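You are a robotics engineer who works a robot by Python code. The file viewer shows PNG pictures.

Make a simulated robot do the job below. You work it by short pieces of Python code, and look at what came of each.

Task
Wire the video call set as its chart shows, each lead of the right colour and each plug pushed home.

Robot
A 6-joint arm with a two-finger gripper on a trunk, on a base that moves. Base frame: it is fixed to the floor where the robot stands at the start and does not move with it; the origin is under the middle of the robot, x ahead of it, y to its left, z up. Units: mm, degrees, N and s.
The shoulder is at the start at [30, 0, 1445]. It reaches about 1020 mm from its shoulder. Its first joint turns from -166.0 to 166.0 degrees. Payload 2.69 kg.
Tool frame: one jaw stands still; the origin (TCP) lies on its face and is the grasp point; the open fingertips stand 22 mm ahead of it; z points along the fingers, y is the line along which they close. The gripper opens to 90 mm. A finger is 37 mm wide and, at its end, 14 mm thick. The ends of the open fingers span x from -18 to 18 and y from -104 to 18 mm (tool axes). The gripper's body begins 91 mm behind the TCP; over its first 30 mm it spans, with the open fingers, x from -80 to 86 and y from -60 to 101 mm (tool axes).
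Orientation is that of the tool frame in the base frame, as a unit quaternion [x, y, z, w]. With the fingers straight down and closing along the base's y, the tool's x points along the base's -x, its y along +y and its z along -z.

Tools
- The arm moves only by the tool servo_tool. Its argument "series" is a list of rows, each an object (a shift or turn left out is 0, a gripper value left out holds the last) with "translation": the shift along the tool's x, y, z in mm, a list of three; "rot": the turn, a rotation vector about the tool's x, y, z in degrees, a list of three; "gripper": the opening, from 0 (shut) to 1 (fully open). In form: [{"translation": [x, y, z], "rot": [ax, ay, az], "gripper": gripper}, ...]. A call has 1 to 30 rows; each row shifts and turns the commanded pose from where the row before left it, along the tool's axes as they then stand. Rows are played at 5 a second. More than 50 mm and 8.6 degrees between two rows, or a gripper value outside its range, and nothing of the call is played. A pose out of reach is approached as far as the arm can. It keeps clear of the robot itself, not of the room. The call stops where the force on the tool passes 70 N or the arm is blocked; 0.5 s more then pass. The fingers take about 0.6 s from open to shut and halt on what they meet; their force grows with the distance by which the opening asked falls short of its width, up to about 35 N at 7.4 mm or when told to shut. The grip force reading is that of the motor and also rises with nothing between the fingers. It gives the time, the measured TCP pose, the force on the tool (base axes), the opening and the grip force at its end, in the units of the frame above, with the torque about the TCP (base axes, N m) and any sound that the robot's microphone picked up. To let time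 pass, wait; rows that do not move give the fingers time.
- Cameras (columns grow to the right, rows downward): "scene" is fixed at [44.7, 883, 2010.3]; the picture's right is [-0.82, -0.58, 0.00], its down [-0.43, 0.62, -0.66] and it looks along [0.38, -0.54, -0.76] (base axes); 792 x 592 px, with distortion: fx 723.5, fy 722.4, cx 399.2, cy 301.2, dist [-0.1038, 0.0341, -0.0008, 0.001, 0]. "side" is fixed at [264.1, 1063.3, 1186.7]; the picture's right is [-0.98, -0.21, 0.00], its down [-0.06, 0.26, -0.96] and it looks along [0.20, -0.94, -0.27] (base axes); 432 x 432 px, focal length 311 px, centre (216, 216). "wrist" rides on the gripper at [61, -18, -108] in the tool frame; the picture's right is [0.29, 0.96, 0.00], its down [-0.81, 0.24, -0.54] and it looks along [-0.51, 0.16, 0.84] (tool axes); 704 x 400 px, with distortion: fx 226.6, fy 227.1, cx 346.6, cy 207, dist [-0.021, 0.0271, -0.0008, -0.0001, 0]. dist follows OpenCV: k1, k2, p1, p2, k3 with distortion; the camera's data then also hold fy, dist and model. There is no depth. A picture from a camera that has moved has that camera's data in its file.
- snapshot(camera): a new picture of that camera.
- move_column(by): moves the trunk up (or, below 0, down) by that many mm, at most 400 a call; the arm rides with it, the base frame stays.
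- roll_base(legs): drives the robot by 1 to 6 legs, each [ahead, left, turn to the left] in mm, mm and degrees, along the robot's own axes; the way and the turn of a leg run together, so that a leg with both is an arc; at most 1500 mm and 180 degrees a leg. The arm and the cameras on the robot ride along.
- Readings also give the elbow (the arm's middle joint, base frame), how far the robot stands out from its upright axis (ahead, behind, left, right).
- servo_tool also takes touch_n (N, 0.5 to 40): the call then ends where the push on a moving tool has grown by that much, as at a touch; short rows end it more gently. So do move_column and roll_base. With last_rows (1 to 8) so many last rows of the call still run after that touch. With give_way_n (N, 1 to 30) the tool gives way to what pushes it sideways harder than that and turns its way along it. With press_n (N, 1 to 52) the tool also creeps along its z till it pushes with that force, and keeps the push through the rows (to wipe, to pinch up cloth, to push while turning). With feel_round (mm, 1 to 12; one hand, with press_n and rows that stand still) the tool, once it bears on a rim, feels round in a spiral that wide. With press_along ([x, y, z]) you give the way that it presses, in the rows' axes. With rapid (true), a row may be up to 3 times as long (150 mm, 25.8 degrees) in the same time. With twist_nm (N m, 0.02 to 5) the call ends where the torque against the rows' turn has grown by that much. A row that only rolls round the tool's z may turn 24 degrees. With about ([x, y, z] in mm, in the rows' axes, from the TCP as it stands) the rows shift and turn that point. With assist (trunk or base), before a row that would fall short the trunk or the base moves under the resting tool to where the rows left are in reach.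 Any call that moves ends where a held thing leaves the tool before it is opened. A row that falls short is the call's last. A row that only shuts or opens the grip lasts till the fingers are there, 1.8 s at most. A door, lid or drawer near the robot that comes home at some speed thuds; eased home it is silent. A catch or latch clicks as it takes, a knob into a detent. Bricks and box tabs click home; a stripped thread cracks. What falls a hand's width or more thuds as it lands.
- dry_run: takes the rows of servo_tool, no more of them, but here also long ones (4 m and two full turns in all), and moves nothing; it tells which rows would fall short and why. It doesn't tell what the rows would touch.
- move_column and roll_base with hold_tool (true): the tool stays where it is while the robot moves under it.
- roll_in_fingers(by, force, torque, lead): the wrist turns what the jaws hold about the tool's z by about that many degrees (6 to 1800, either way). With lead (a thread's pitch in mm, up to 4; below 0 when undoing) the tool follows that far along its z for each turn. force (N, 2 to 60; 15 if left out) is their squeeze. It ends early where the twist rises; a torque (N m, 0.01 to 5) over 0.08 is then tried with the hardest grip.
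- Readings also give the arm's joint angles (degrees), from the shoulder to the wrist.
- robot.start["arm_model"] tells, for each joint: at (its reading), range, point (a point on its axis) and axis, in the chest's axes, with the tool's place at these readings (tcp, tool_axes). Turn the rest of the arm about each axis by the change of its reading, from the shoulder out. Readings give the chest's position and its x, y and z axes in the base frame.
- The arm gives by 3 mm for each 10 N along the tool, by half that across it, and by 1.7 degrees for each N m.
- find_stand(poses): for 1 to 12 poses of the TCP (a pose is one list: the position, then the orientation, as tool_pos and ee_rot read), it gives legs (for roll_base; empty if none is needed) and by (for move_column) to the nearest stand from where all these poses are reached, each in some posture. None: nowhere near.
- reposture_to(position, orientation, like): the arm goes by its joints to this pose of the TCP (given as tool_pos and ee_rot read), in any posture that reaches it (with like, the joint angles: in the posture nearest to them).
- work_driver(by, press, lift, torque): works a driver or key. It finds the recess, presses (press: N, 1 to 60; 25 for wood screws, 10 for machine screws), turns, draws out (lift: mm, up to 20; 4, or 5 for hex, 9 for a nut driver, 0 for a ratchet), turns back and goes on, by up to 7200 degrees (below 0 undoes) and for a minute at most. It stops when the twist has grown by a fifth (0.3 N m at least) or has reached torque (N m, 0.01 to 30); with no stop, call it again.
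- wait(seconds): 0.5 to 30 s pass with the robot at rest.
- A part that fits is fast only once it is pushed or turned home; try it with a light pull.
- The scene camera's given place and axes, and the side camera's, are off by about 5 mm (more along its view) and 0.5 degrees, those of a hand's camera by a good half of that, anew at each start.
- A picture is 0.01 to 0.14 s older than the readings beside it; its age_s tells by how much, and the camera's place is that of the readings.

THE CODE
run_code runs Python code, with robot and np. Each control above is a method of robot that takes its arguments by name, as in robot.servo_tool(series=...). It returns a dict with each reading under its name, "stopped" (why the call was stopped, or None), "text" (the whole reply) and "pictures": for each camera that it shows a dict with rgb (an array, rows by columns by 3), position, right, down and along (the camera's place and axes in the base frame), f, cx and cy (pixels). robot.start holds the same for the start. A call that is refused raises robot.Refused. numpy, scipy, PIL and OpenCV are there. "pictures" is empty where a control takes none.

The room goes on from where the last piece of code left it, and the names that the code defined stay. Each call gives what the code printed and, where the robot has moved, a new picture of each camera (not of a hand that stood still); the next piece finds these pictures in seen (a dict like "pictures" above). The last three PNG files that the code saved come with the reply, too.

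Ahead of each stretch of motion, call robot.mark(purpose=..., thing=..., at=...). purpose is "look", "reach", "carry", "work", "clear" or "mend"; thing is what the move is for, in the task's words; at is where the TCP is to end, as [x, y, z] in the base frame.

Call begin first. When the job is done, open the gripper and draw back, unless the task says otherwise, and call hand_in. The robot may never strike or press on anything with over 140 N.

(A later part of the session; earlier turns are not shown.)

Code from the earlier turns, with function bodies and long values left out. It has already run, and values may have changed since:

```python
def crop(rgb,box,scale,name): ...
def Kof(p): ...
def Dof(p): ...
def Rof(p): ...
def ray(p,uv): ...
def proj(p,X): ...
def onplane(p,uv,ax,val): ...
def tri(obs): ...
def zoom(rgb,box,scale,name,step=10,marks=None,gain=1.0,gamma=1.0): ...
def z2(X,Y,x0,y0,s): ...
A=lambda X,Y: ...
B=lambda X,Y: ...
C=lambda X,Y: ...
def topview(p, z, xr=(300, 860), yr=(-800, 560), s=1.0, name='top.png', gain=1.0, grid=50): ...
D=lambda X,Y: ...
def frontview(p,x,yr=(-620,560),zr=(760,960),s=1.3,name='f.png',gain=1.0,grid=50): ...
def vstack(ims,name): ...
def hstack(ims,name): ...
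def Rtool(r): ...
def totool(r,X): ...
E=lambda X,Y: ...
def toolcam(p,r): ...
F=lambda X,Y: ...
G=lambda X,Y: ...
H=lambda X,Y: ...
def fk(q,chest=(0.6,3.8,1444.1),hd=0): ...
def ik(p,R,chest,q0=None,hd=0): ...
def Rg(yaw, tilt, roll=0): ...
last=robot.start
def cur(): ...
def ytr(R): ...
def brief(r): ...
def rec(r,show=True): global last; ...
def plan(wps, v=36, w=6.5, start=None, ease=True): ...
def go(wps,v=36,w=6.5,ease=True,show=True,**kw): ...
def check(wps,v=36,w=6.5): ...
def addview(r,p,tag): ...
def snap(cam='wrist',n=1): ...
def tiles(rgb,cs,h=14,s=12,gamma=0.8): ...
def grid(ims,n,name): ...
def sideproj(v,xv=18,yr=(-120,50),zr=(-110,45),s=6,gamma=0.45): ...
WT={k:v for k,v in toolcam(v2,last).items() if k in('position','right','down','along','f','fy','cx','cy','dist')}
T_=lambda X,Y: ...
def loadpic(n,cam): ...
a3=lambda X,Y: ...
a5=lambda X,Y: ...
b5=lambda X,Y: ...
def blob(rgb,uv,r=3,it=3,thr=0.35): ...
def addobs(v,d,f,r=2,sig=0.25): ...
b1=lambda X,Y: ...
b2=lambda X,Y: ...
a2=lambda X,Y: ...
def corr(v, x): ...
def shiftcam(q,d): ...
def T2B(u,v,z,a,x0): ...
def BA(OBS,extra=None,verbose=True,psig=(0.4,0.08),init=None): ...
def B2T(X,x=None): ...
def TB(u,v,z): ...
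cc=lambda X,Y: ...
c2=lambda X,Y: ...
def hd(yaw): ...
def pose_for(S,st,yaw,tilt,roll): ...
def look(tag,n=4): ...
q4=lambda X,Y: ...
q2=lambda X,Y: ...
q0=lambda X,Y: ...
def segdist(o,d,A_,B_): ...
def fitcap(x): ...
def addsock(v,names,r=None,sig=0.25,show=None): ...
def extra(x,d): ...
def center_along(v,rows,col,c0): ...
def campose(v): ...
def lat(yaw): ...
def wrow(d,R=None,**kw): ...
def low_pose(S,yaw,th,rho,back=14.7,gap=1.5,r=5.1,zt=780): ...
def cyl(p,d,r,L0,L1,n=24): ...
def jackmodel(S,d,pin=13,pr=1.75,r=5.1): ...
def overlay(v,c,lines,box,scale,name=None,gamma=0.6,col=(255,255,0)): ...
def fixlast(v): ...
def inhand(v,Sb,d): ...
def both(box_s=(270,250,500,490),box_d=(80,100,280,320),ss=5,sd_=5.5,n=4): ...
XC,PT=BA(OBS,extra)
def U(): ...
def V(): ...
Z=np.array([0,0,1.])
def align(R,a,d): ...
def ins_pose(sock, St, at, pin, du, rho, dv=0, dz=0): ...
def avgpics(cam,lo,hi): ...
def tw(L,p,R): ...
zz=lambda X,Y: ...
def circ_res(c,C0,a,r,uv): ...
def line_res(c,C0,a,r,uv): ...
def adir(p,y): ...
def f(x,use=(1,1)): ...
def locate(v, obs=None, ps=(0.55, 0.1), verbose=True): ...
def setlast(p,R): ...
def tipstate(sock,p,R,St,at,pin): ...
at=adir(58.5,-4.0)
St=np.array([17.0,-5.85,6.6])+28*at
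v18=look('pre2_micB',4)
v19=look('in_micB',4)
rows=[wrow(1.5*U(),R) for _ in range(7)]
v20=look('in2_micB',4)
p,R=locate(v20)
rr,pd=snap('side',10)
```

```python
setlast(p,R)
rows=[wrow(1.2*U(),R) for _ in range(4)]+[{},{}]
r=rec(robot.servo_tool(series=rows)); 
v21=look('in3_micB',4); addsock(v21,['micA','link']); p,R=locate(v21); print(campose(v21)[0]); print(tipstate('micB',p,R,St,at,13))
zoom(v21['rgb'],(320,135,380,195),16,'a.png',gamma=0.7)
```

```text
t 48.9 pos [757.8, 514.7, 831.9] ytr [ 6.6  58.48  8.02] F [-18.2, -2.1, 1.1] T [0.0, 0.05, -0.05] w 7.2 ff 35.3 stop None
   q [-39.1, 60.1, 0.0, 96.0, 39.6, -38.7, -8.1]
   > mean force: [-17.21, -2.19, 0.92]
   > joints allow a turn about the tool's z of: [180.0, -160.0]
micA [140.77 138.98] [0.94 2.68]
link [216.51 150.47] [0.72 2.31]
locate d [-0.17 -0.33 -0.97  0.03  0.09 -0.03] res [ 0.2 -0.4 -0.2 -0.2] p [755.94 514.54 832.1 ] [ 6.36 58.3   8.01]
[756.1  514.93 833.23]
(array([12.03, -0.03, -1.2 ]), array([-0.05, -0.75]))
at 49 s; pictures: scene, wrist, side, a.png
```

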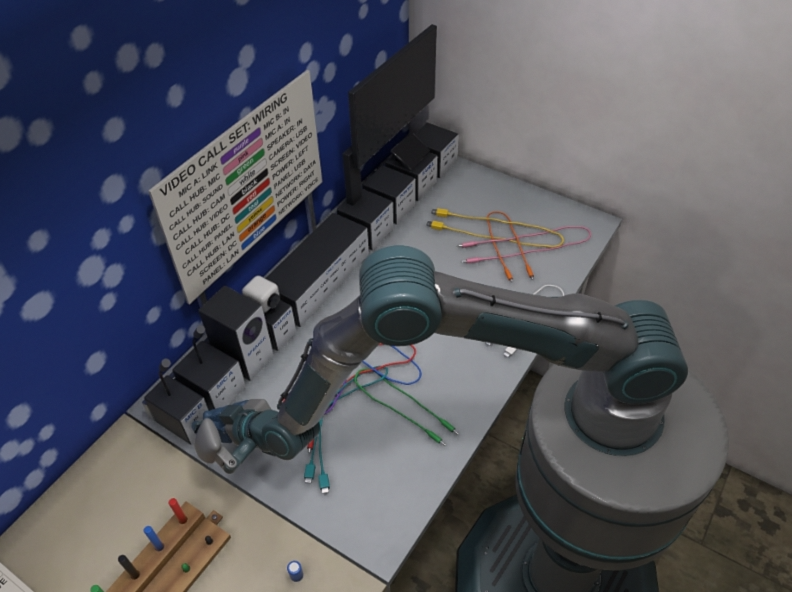

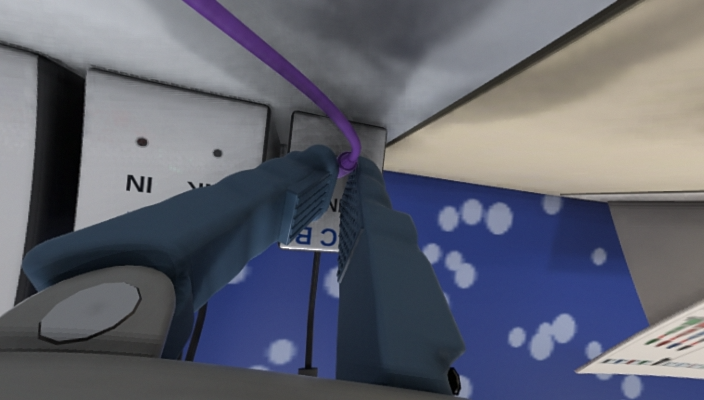

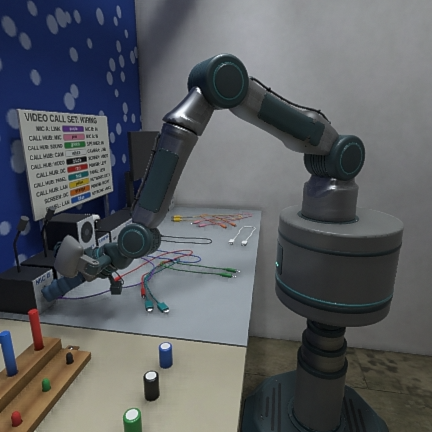

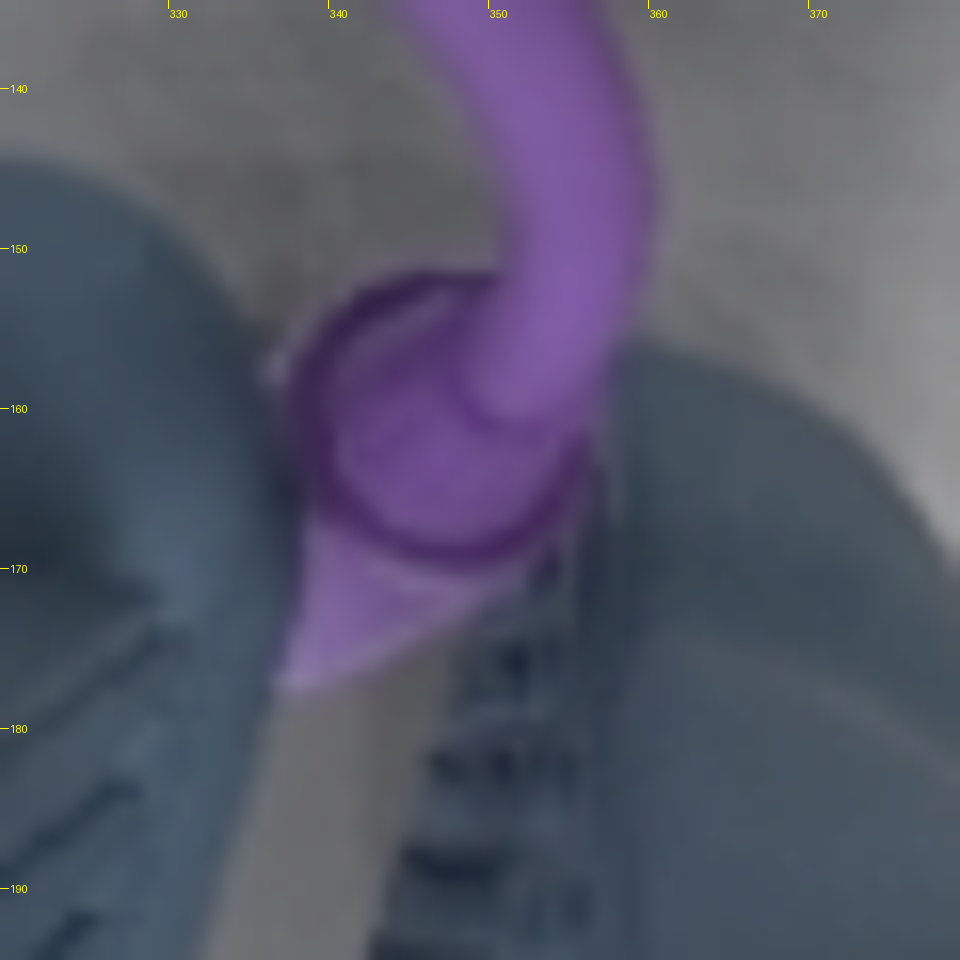

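```python
setlast(p,R)
aD=adir(58.5,0); StD=np.array([4,-5.5-0.8,9.2])+24.5*aD
p2,o2=ins_pose('micB',StD,aD,13,11.5,8); print(p2,o2)
robot.mark(purpose='work',thing='purple plug home in MIC B: IN',at=p2.round().tolist())
r=rec(robot.servo_tool(series=[wrow(-4.8*U(),R),{'gripper':15/90}]))
v22=look('open_micB',4); addsock(v22,['micA','link']); p,R=locate(v22); setlast(p,R); print(tipstate('micB',p,R,St,at,13))
SH=lambda s,du: PT[s]+du*U()
cc_=shiftcam(corr(v22,XC),np.zeros(6))
def truecam(v,p,R):
    c=dict(v); cw=corr(WT,XC); c['position']=p+R@cw['position']; c['right'],c['down'],c['along']=(R@Rof(cw)).T; return c
hstack([overlay(v22,truecam(v22,p,R),L,(320,135,370,195),12) for L in ([],jackmodel(SH('micB',0),U(),r=5.5))],'a.png')
```

```text
[750.   515.86 823.21] [ 2.48 58.5   8.  ]
t 49.8 pos [757.8, 514.7, 831.9] ytr [ 6.55 58.72  7.65] F [-6.9, 0.0, 0.3] T [0.0, 0.03, 0.02] w 15.4 ff 0.0 stop None
   q [-39.2, 60.0, 0.0, 96.4, 39.4, -39.4, -8.1]
   > joints allow a turn about the tool's z of: [180.0, -160.0]
micA [143.22 140.12] [-1.49  0.21]
link [218.64 151.72] [-1.3   0.22]
locate d [ 0.05  0.49 -0.19  0.01  0.02  0.04] res [-0.1 -0.   0.3 -0. ] p [756.07 514.29 832.03] [ 6.58 58.74  7.76]
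(array([12.31, -0.25, -0.97]), array([ 0.11, -0.3 ]))
at 50 s; pictures: scene, wrist, side, a.png
```

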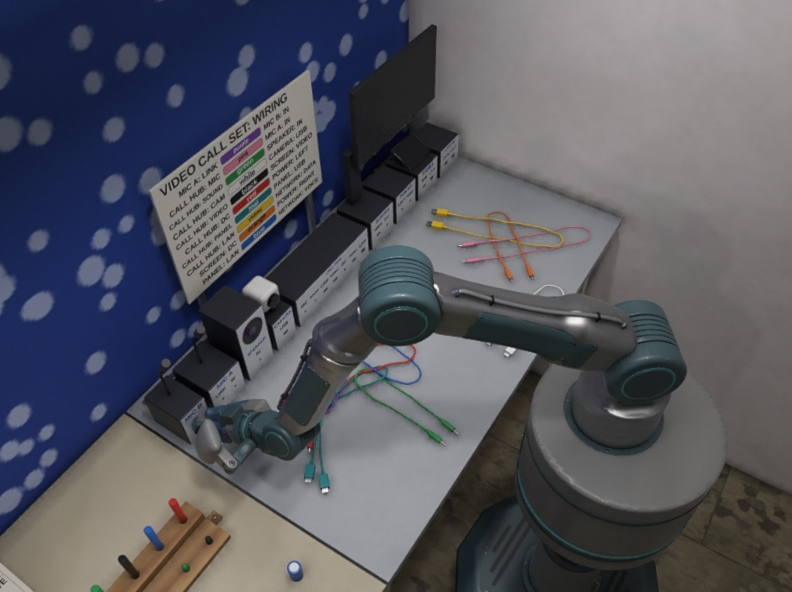

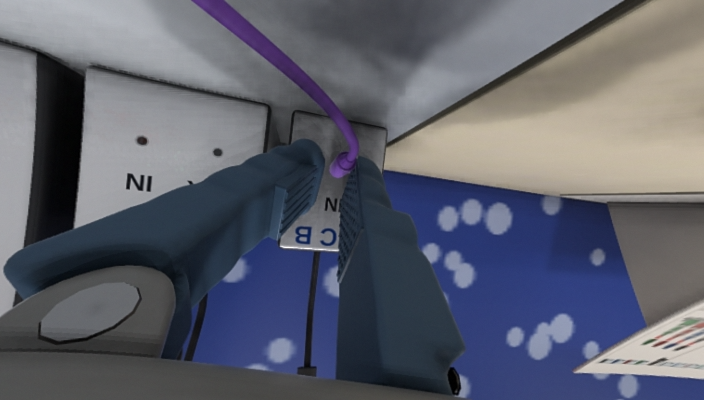

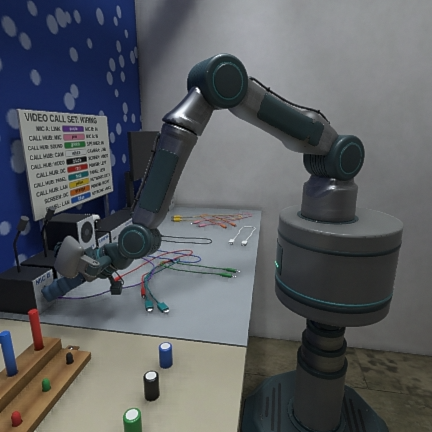

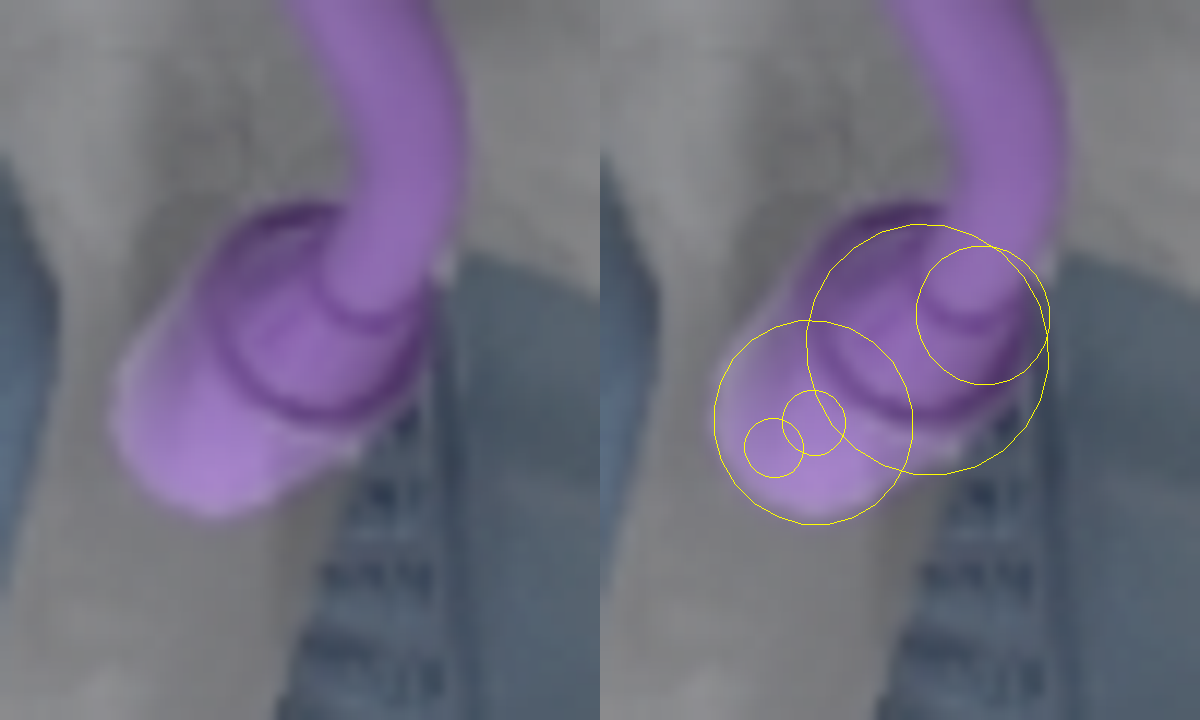

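```python
setlast(p+3.1*U(),R)
p2=p2-0.8*Z-0.3*V()
r=go([(p-1.5*U()+0.8*V(),None),(p2,o2)],v=6,w=2,ease=False)
v23=look('deep_micB',3); addsock(v23,['micA','link']); p,R=locate(v23); setlast(p,R); print(tipstate('micB',p,R,StD,aD,13))
zoom(v23['rgb'],(310,145,370,215),10,'a.png',gamma=0.7)
```

```text
t 51.0 pos [750.1, 515.8, 824.0] ytr [ 2.37 58.9   8.15] F [0.7, 1.8, 0.1] T [0.02, -0.06, -0.01] w 15.4 ff 0.1 stop None
   q [-41.0, 61.3, 0.0, 95.3, 46.6, -41.3, -9.8]
   > joints allow a turn about the tool's z of: [180.0, -160.0]
   rows 4 err [0.08 0.24 1.59] [-0.11  0.4   0.15]
micA [157.56 162.62] [0.88 0.4 ]
link [222.73 170.55] [2.04 9.54]
locate d [-0.15 -0.25 -0.11  0.    0.01 -0.03] res [-0.1 -0.1] p [749.6  515.91 823.07] [ 2.28 58.79  8.27]
(array([11.13, -0.07,  0.05]), array([-0.24,  0.28]))
at 51 s; pictures: scene, wrist, side, a.png
```

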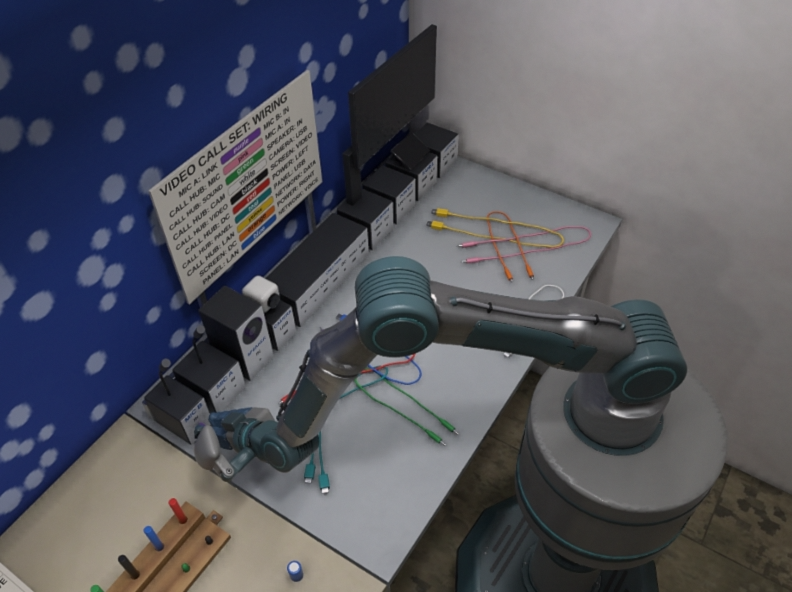

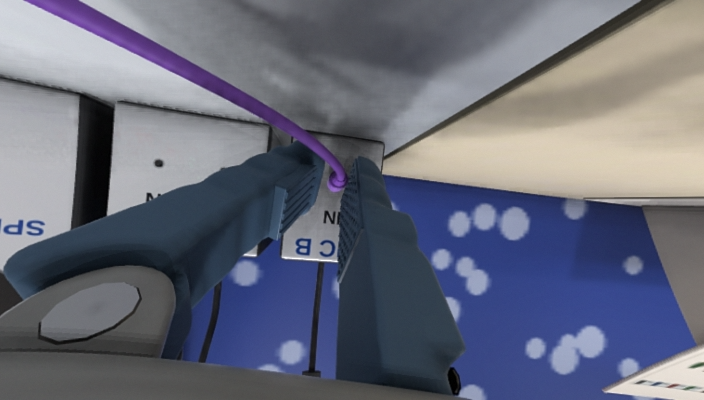

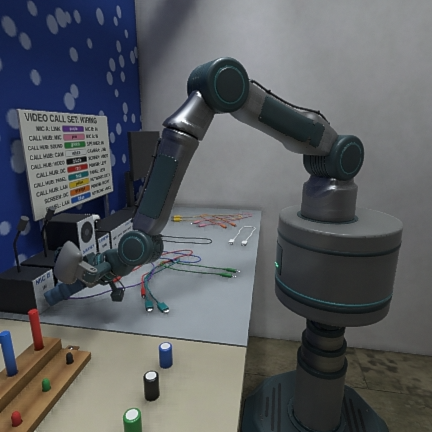

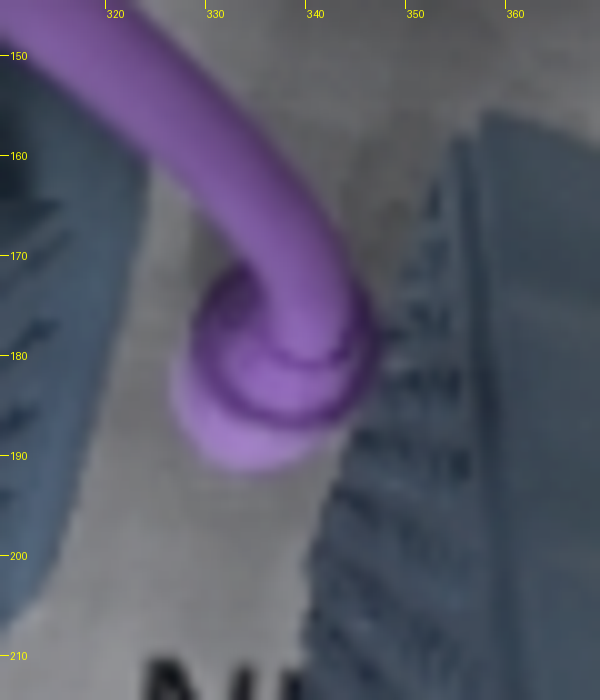

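```python
r=rec(robot.servo_tool(series=[wrow(0.5*V(),R),{'gripper':0}]+[wrow(2*U(),R) for _ in range(4)]+[{},{}]))
v24=look('home_micB',3); addsock(v24,['micA']); p,R=locate(v24); setlast(p,R); print(tipstate('micB',p,R,StD,aD,13))
zoom(v24['rgb'],(310,145,370,215),10,'a.png',gamma=0.7)
```

```text
t 53.1 pos [752.8, 517.5, 823.2] ytr [ 2.34 58.49  8.16] F [-12.5, -0.8, 2.8] T [0.02, 0.03, 0.01] w 9.1 ff 34.6 stop None
   q [-40.8, 61.7, 0.0, 94.3, 46.9, -40.5, -10.6]
   > mean force: [-12.07, -0.74, 3.11]
   > joints allow a turn about the tool's z of: [180.0, -160.0]
   > heard: snap
micA [153.07 161.17] [0.08 0.71]
locate d [-0.04 -0.03 -0.28  0.01  0.03 -0.  ] res [ 0.  -0.2] p [752.06 517.09 823.2 ] [ 2.35 58.47  8.19]
(array([13.59,  1.07, -0.05]), array([-0.12, -0.03]))
at 53 s; pictures: scene, wrist, side, a.png
```

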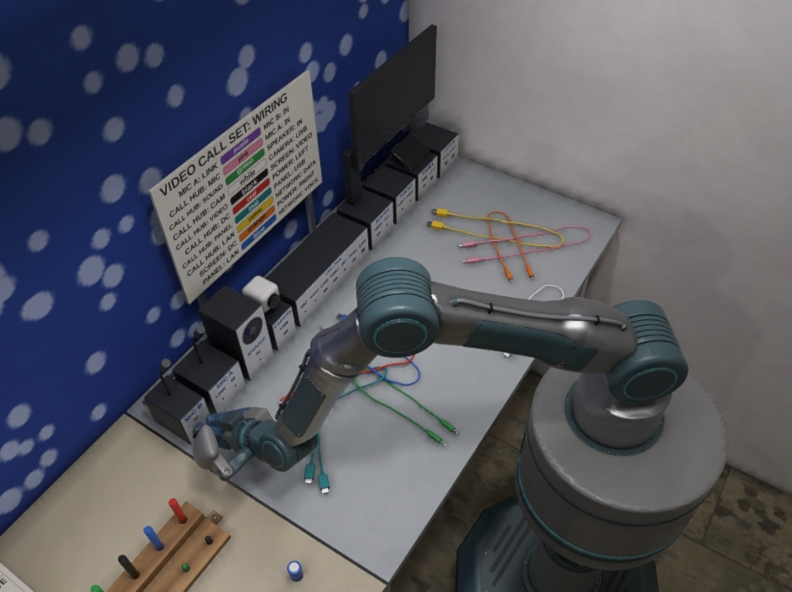

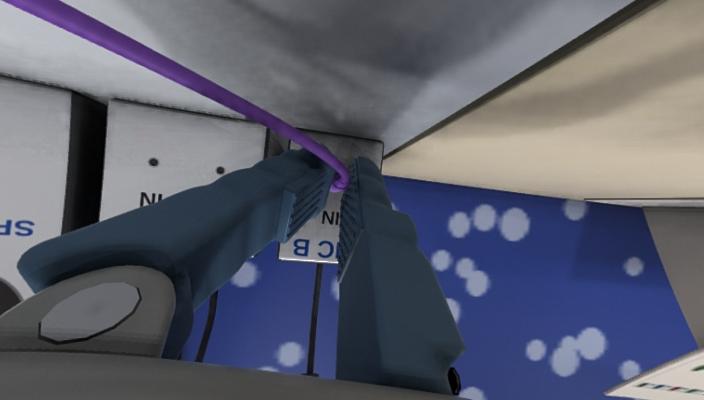

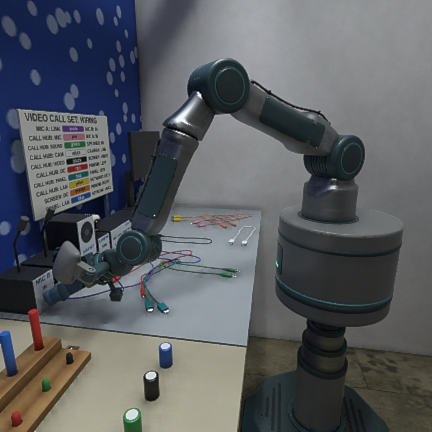

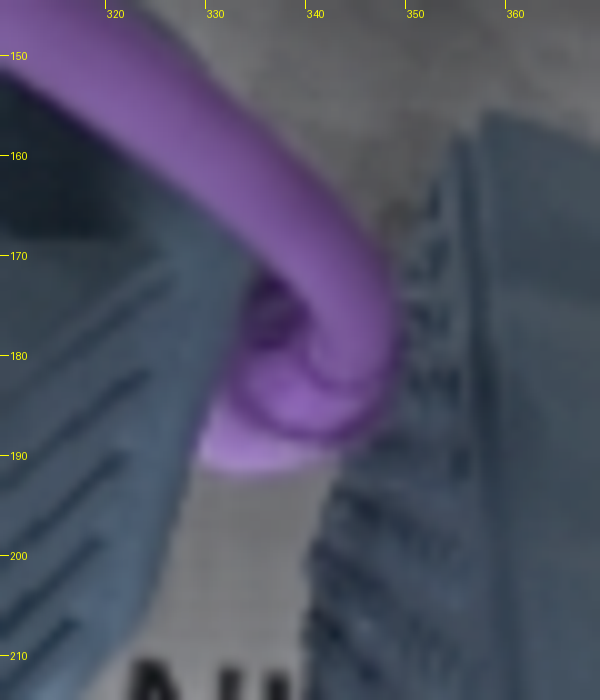

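```python
r=rec(robot.servo_tool(series=[wrow(-4*U(),R),wrow(-3.5*U(),R),{},{}]))
v25=look('tug_micB',3); addsock(v25,['micA']); p,R=locate(v25); setlast(p,R); print(tipstate('micB',p,R,StD,aD,13))
```

```text
t 54.0 pos [752.7, 517.4, 823.1] ytr [ 2.37 58.9   8.15] F [4.6, 0.7, -1.0] T [0.03, -0.01, 0.13] w 9.1 ff 35.0 stop None
   q [-41.0, 61.4, 0.0, 94.9, 46.5, -41.0, -10.1]
   > mean force: [3.95, 1.56, 0.43]
   > joints allow a turn about the tool's z of: [180.0, -160.0]
micA [151.49 163.27] [ 1.77 -1.05]
locate d [-0.23 -0.46  0.53 -0.03 -0.05 -0.05] res [-0.3  0.3] p [753.72 516.25 822.62] [ 2.31 58.8   8.19]
(array([15.25,  0.09, -0.39]), array([-0.22,  0.3 ]))
at 54 s; pictures: scene, wrist, side
```

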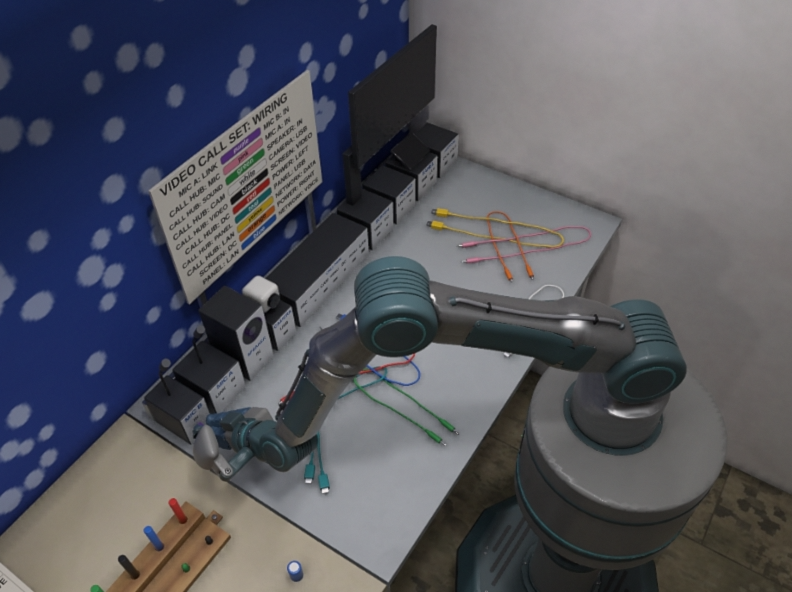

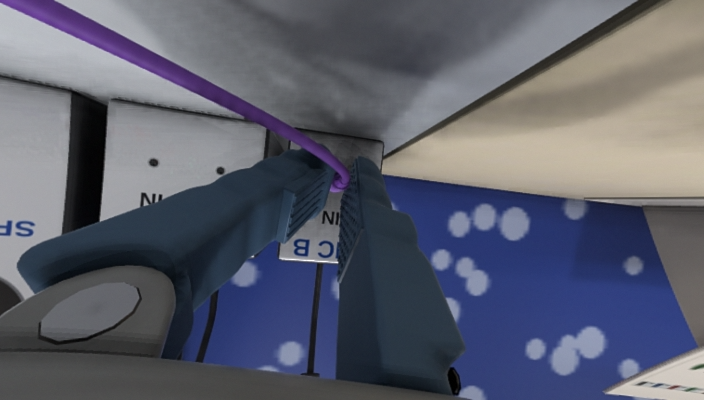

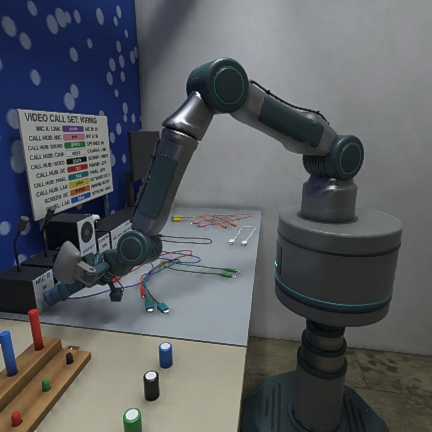

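```python
robot.mark(purpose='clear',thing='purple plug in MIC B: IN',at=[640,380,1060])
r=rec(robot.servo_tool(series=[wrow(1.5*U(),R),{'gripper':16/90}]))
setlast(p,R)
wps=[(p+np.array([-8,2,25]),None),([700,490,920],(10,56,8)),([620,400,1060],(35,55,8))]
check(wps)
r=go(wps)
rr,ps=snap('scene',8); ps['tag']='scene'; rr,pd=snap('side',8); pd['tag']='side'
topview(corr(ps,XC),784,xr=(330,830),yr=(-60,560),s=2.3,name='a.png')
zoom(pd['rgb'],(30,230,250,325),6.3,'c.png',gamma=0.9,step=20)
```

```text
t 55.1 pos [752.3, 516.4, 822.7] ytr [ 2.35 58.75  8.15] F [0.4, -0.1, -0.2] T [-0.03, 0.01, -0.01] w 16.3 ff 0.1 stop None
   q [-41.0, 61.5, 0.0, 94.8, 46.6, -41.0, -10.2]
   > joints allow a turn about the tool's z of: [180.0, -160.0]
0 [749.33 517.94 837.73   2.31  58.8    8.19] [-41.61  60.22   0.    95.3   48.25 -40.52 -11.55] 0.0
1 [736.29 515.56 866.27   3.03  58.43   8.16] [-42.04  55.72   0.    99.44  48.34 -39.82 -11.97] 0.0
2 [719.7  505.23 891.13   5.84  57.17   8.07] [-41.28  50.56   0.   105.22  43.73 -37.96 -10.06] 0.0
3 [703.15 492.5  914.94   9.32  56.1    8.  ] [-40.03  45.45   0.   110.87  37.35 -36.07  -7.38] 0.0
4 [688.08 480.11 939.89  12.72  55.76   8.  ] [-38.71  40.52   0.   115.85  30.84 -34.71  -4.68] 0.0
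5 [673.49 466.61 964.54  16.45  55.5    8.  ] [-36.96  35.57   0.   120.4   23.19 -33.09  -1.49] 0.0
6 [659.38 451.93 988.8   20.52  55.29   8.  ] [-34.7   30.62   0.   124.47  13.91 -31.2    2.66] 0.0
7 [ 645.83  436.07 1012.63   24.93   55.13    8.  ] [-31.86  25.71   0.   127.94   2.35 -29.18   8.45] 0.0
8 [ 632.88  419.07 1036.     29.67   55.04    8.  ] [-28.39  20.93   0.   130.72 -12.3  -27.41  16.79] 0.0
9 [ 623.6   405.57 1053.2    33.44   55.      8.  ] [-25.36  17.51   0.   132.26 -25.62 -26.69  25.07] 0.0
10 [ 620.  400. 1060.   35.   55.    8.] [-24.05  16.2    0.   132.73 -31.44 -26.65  28.82] 0.0
t 57.5 pos [620.8, 400.5, 1059.8] ytr [34.99 55.1   7.77] F [-0.3, -1.0, -0.2] T [-0.01, 0.02, -0.02] w 16.3 ff 0.0 stop None
   q [-23.9, 15.9, 0.0, 132.9, -31.0, -26.7, 28.3]
   > joints allow a turn about the tool's z of: [140.0, -200.0]
   rows 11 err [ 0.8  0.5 -0.2] [-0.01  0.1  -0.23]
at 58 s; pictures: scene, wrist, side, a.png, c.png
```

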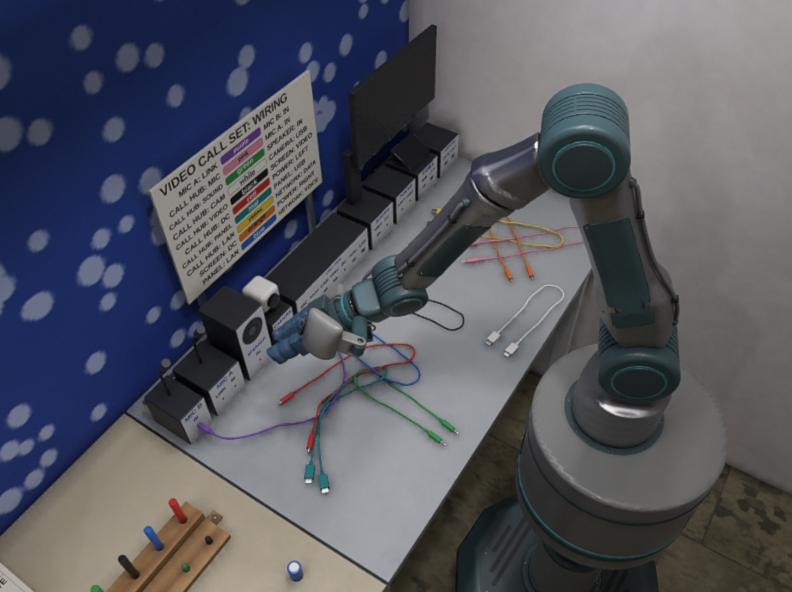

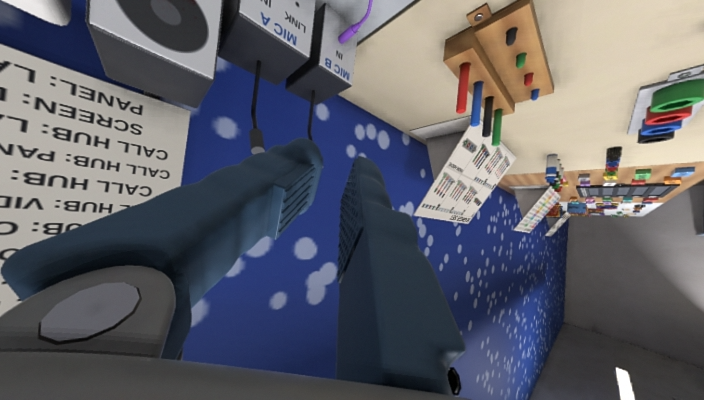

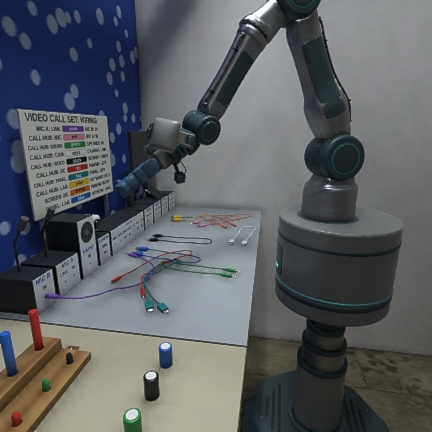

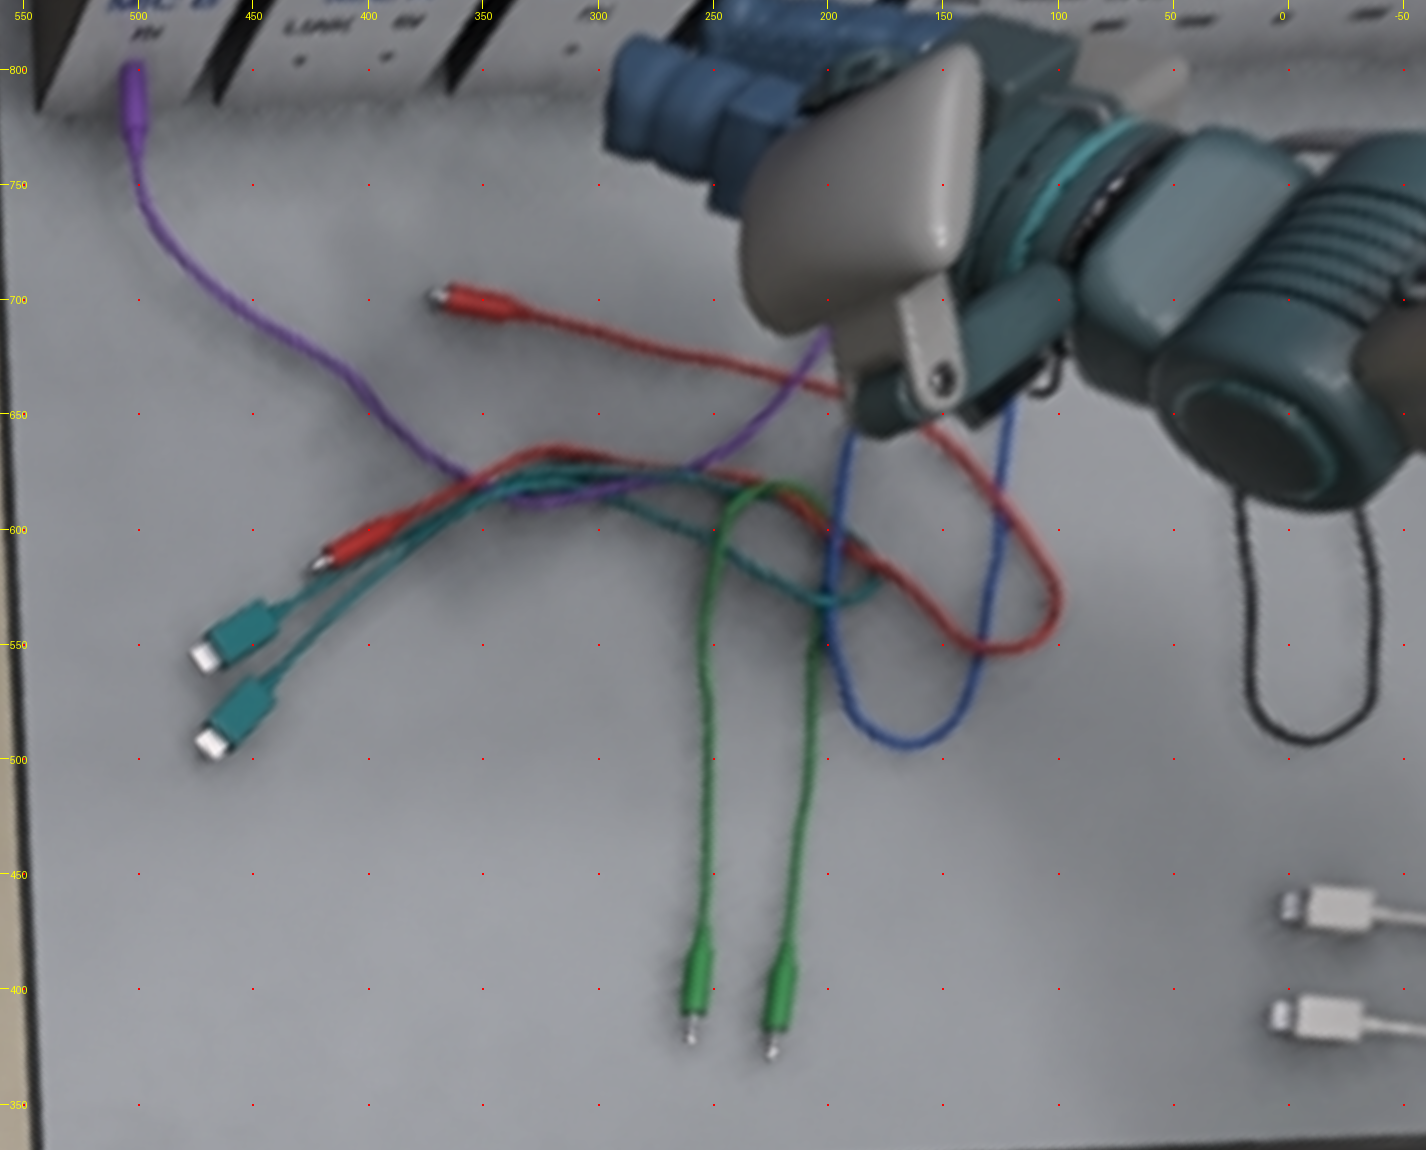

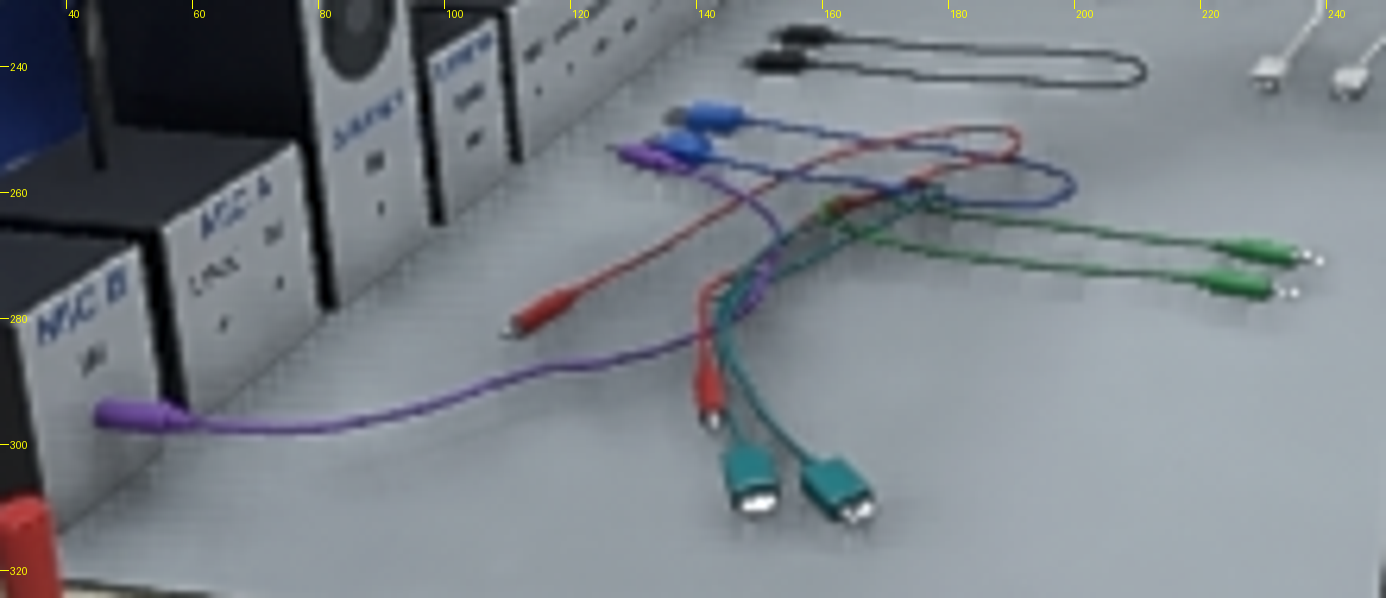

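```python
rr,ps=snap('scene',16); ps['tag']='scene'
zoom(ps['rgb'],(335,335,425,400),15,'a.png',gamma=0.8,gain=1.2)
zoom(ps['rgb'],(295,375,365,455),14,'b.png',gamma=0.8,gain=1.2)
```

```text
at 58 s; pictures: a.png, b.png
```

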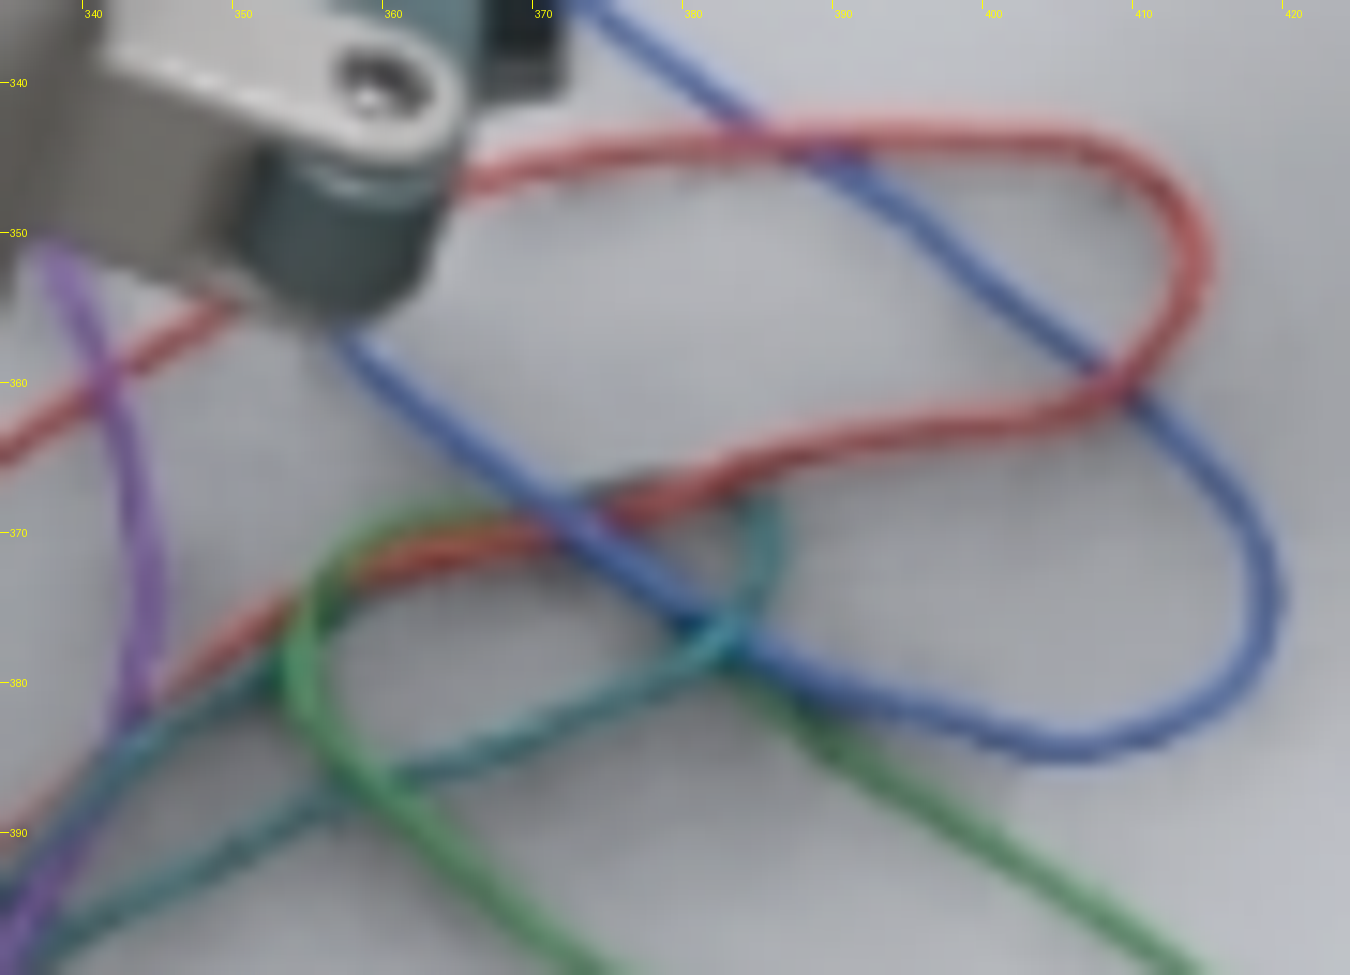

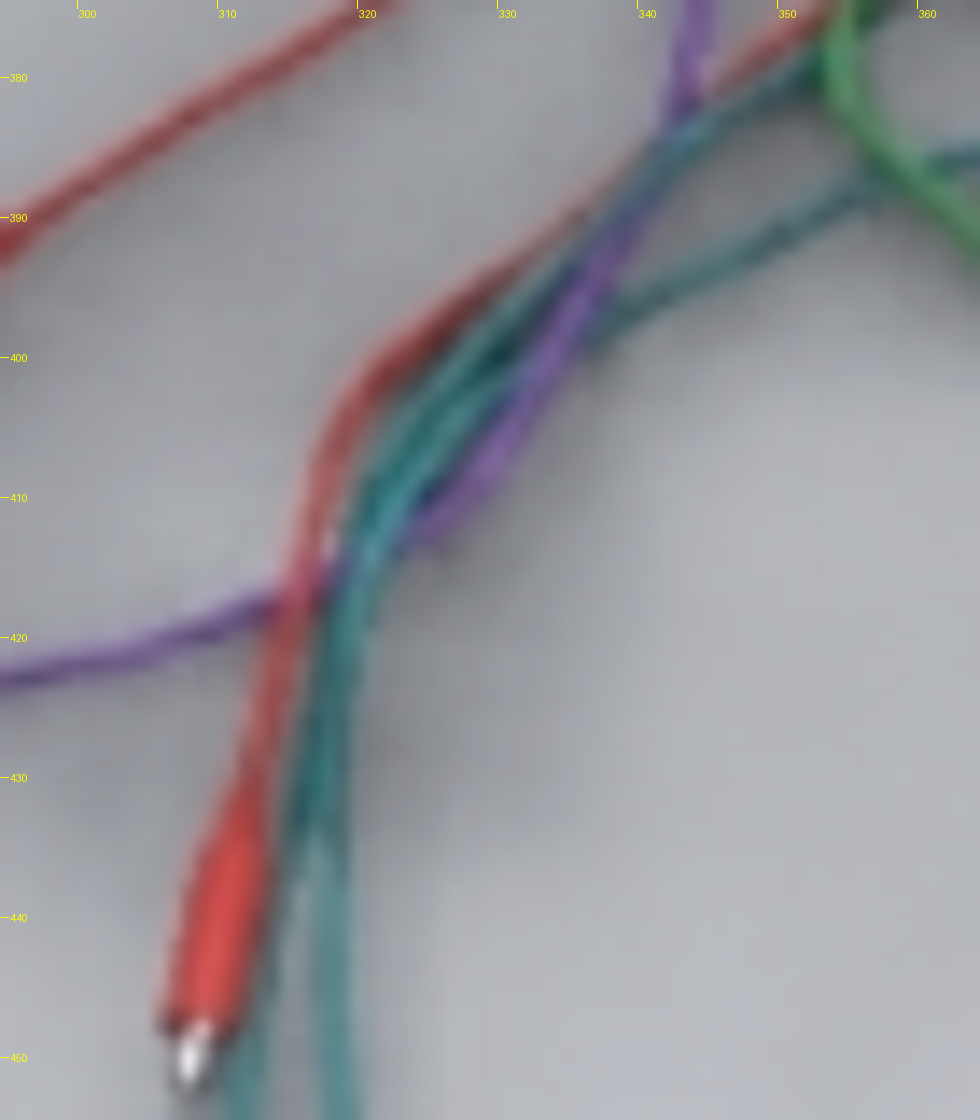

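```python
def boxpts(x0,x1,y0,y1,z0,z1,s=6):
    g=np.stack(np.meshgrid(*[np.linspace(a,b,max(2,int(abs(b-a)/s)+1)) for a,b in((x0,x1),(y0,y1),(z0,z1))],indexing='ij'),-1)
    m=np.ones(g.shape[:3],bool); m[1:-1,1:-1,1:-1]=False; return g[m]
def polypts(P,y0,y1,s=5):
    out=[]
    for a,b in zip(P,P[1:]+P[:1]):
        a=np.array(a,float);b=np.array(b,float)
        for t in np.linspace(0,1,int(np.linalg.norm(b-a)/s)+2):
            for y in np.linspace(y0,y1,int((y1-y0)/s)+2): q=a+(b-a)*t; out.append((q[0],y,q[1]))
    return np.array(out)
circ=lambda r,cz:[(r*np.cos(t),cz+r*np.sin(t)) for t in np.linspace(0,2*np.pi,17)[:-1]]
HP={'finger':np.r_[boxpts(-18.5,18.5,0,22,-91,-30),boxpts(-18.5,18.5,-64,-25,-91,-30)],'body':np.r_[boxpts(-24,24,-60,25,-120,-91),boxpts(-31,31,-60,31,-160,-120)],'motor':boxpts(-47,-24,-25,13,-126,-87),
 'grey':polypts([(-81,-137),(-44,-168),(-3,-119),(-43,-86),(-64,-94),(-79,-110)],58,101),'cam':polypts([(57,-102),(72,-100),(86,-119),(70,-135),(55,-118)],-33,-4),
 'flange':np.r_[boxpts(-37,37,-47,47,-200,-163),boxpts(-15,15,40,105,-190,-150)],'wrist':polypts(circ(48,-238),-58,58,8)}
OB={'boxes':(0,100,-498,543,700,869),'speaker':(0,100,286,367,700,954),'cube':(27,76,212,271,869,931),'lens':(15,27,225,258,890,925),'screen':(54,72,-462,-122,981,1180),'post':(60,80,-150,-118,869,1000),
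 'panel':(8,85,-388,-298,869,917),'chart':(126,140,-90,362,940,1240),'wall':(-600,200,-700,-531,0,2000),'back':(150,300,-700,900,0,2000),'table':(-465,150,-528,548,700,780)}
def clearance(p,R,skip=()):
    out=[]
    for hk,Hh in HP.items():
        T=B2T(Hh@R.T+p)
        for k,b in OB.items():
            lo=np.array(b[0::2]);hi=np.array(b[1::2]); q=np.maximum(lo-T,T-hi); d=np.linalg.norm(np.maximum(q,0),axis=1)+np.minimum(q.max(1),0); out.append((d.min(),hk,k))
        for v_ in (513,423.5):
            for A_,B_,r_ in [((61,869),(58,950),3),((58,950),(40,975),3),((40,975),(23,999),10)]:
                A3=np.array([A_[0],v_,A_[1]]);B3=np.array([B_[0],v_,B_[1]]); t=np.clip((T-A3)@(B3-A3)/((B3-A3)@(B3-A3)),0,1)
                out.append((np.linalg.norm(T-A3-t[:,None]*(B3-A3),axis=1).min()-r_,hk,'mic'))
    out=[o for o in out if (o[1],o[2]) not in skip]; out.sort(); return [(round(d,1),a,b) for d,a,b in out[:3]]
for s,w_ in [('hCAM',19),('hVID',21),('sVID',21),('hPAN',19),('hLAN',21),('pUSB',19),('pLAN',21),('DATA',21),('VOICE',21)]:
    for th in (0,5,8):
        a_=adir(th,0); St_=np.array([-21.5,-w_/2,13.5+21.5*np.tan(np.radians(th))]); p_,o_=ins_pose(s,St_,a_,0,0,0); print(s,th,clearance(p_,Rg(*o_),skip=[('finger','boxes')]))
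ch=last['chest position']; q0=np.array(last['joint angles'])
pw=np.array([423,-30,880.]); qb,e=ik(pw,Rg(88,5,10),ch,[27,25,0,135,0,20,-115]); print(qb,e)
print(ik(pw-[0,0,78],Rg(88,5,10),ch,qb))
for t in np.linspace(0,1,9):
    p_,R_,_=fk(q0+(qb-q0)*t,ch); print(p_,ytr(R_),clearance(p_,R_)[0])
```

```text
hCAM 0 [(np.float64(3.5), 'grey', 'cube'), (np.float64(16.5), 'grey', 'lens'), (np.float64(44.7), 'grey', 'boxes')]
hCAM 5 [(np.float64(3.5), 'grey', 'cube'), (np.float64(16.5), 'grey', 'lens'), (np.float64(47.8), 'motor', 'boxes')]
hCAM 8 [(np.float64(3.5), 'grey', 'cube'), (np.float64(16.5), 'grey', 'lens'), (np.float64(49.3), 'motor', 'boxes')]
hVID 0 [(np.float64(39.5), 'grey', 'cube'), (np.float64(44.7), 'grey', 'boxes'), (np.float64(45.7), 'motor', 'boxes')]
hVID 5 [(np.float64(39.5), 'grey', 'cube'), (np.float64(47.8), 'motor', 'boxes'), (np.float64(48.1), 'grey', 'boxes')]
hVID 8 [(np.float64(39.5), 'grey', 'cube'), (np.float64(49.3), 'motor', 'boxes'), (np.float64(49.7), 'grey', 'boxes')]
sVID 0 [(np.float64(27.5), 'wrist', 'screen'), (np.float64(34.5), 'motor', 'post'), (np.float64(38.5), 'flange', 'screen')]
sVID 5 [(np.float64(43.5), 'motor', 'post'), (np.float64(47.3), 'motor', 'screen'), (np.float64(47.8), 'motor', 'boxes')]
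sVID 8 [(np.float64(49.2), 'motor', 'post'), (np.float64(49.3), 'motor', 'boxes'), (np.float64(49.7), 'grey', 'boxes')]
hPAN 0 [(np.float64(44.7), 'grey', 'boxes'), (np.float64(45.7), 'motor', 'boxes'), (np.float64(49.7), 'body', 'boxes')]
hPAN 5 [(np.float64(47.8), 'motor', 'boxes'), (np.float64(48.1), 'grey', 'boxes'), (np.float64(51.8), 'body', 'boxes')]
hPAN 8 [(np.float64(49.3), 'motor', 'boxes'), (np.float64(49.7), 'grey', 'boxes'), (np.float64(53.5), 'body', 'boxes')]
hLAN 0 [(np.float64(37.2), 'wrist', 'screen'), (np.float64(44.7), 'grey', 'boxes'), (np.float64(45.7), 'motor', 'boxes')]
hLAN 5 [(np.float64(47.8), 'motor', 'boxes'), (np.float64(48.1), 'grey', 'boxes'), (np.float64(51.8), 'body', 'boxes')]
hLAN 8 [(np.float64(49.3), 'motor', 'boxes'), (np.float64(49.7), 'grey', 'boxes'), (np.float64(53.5), 'body', 'boxes')]
pUSB 0 [(np.float64(-2.3), 'motor', 'panel'), (np.float64(5.8), 'body', 'panel'), (np.float64(9.0), 'grey', 'screen')]
pUSB 5 [(np.float64(0.7), 'motor', 'panel'), (np.float64(12.7), 'grey', 'screen'), (np.float64(15.2), 'body', 'panel')]
pUSB 8 [(np.float64(3.3), 'motor', 'panel'), (np.float64(17.7), 'grey', 'screen'), (np.float64(18.6), 'finger', 'panel')]
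pLAN 0 [(np.float64(-2.3), 'motor', 'panel'), (np.float64(4.9), 'grey', 'panel'), (np.float64(5.8), 'body', 'panel')]
pLAN 5 [(np.float64(0.7), 'motor', 'panel'), (np.float64(4.9), 'grey', 'panel'), (np.float64(12.7), 'grey', 'screen')]
pLAN 8 [(np.float64(3.3), 'motor', 'panel'), (np.float64(5.3), 'grey', 'panel'), (np.float64(17.7), 'grey', 'screen')]
DATA 0 [(np.float64(-3.3), 'grey', 'panel'), (np.float64(9.0), 'grey', 'screen'), (np.float64(12.9), 'body', 'panel')]
DATA 5 [(np.float64(0.1), 'grey', 'panel'), (np.float64(12.7), 'grey', 'screen'), (np.float64(19.0), 'body', 'panel')]
DATA 8 [(np.float64(2.0), 'grey', 'panel'), (np.float64(17.7), 'grey', 'screen'), (np.float64(23.6), 'finger', 'panel')]
VOICE 0 [(np.float64(-3.3), 'grey', 'panel'), (np.float64(5.9), 'finger', 'wall'), (np.float64(9.0), 'grey', 'screen')]
VOICE 5 [(np.float64(0.1), 'grey', 'panel'), (np.float64(5.9), 'finger', 'wall'), (np.float64(9.9), 'body', 'wall')]
VOICE 8 [(np.float64(2.0), 'grey', 'panel'), (np.float64(5.9), 'finger', 'wall'), (np.float64(9.9), 'body', 'wall')]
[  26.51   27.68    0.    134.19    0.89   29.3  -114.89] 4.1511513951095137e-13
(array([  26.51,   39.93,    0.  ,  132.76,    1.37,   18.48, -115.42]), np.float64(2.725800941752186e-13))
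[ 620.29  395.85 1061.24] [34.82 55.26  7.78] (np.float64(190.7), 'finger', 'speaker')
[ 639.54  317.63 1025.67] [34.34 47.66 -5.32] (np.float64(169.7), 'finger', 'speaker')
[641.4  240.29 992.39] [ 37.93  37.36 -15.18] (np.float64(173.4), 'finger', 'speaker')
[627.23 167.96 962.24] [ 45.33  24.91 -20.34] (np.float64(192.8), 'finger', 'table')
[599.47 104.15 935.95] [ 54.76  12.53 -19.95] (np.float64(172.2), 'finger', 'table')
[561.36  51.5  914.16] [ 63.93   3.15 -14.64] (np.float64(156.6), 'finger', 'table')
[516.65  11.53 897.37] [72.   -1.42 -6.33] (np.float64(144.3), 'finger', 'table')
[469.28 -15.38 885.92] [79.66 -0.73  2.67] (np.float64(132.7), 'finger', 'table')
[423. -30. 880.] [88.  5. 10.] (np.float64(116.7), 'finger', 'table')
at 58 s; pictures: none, as the robot has not moved
```

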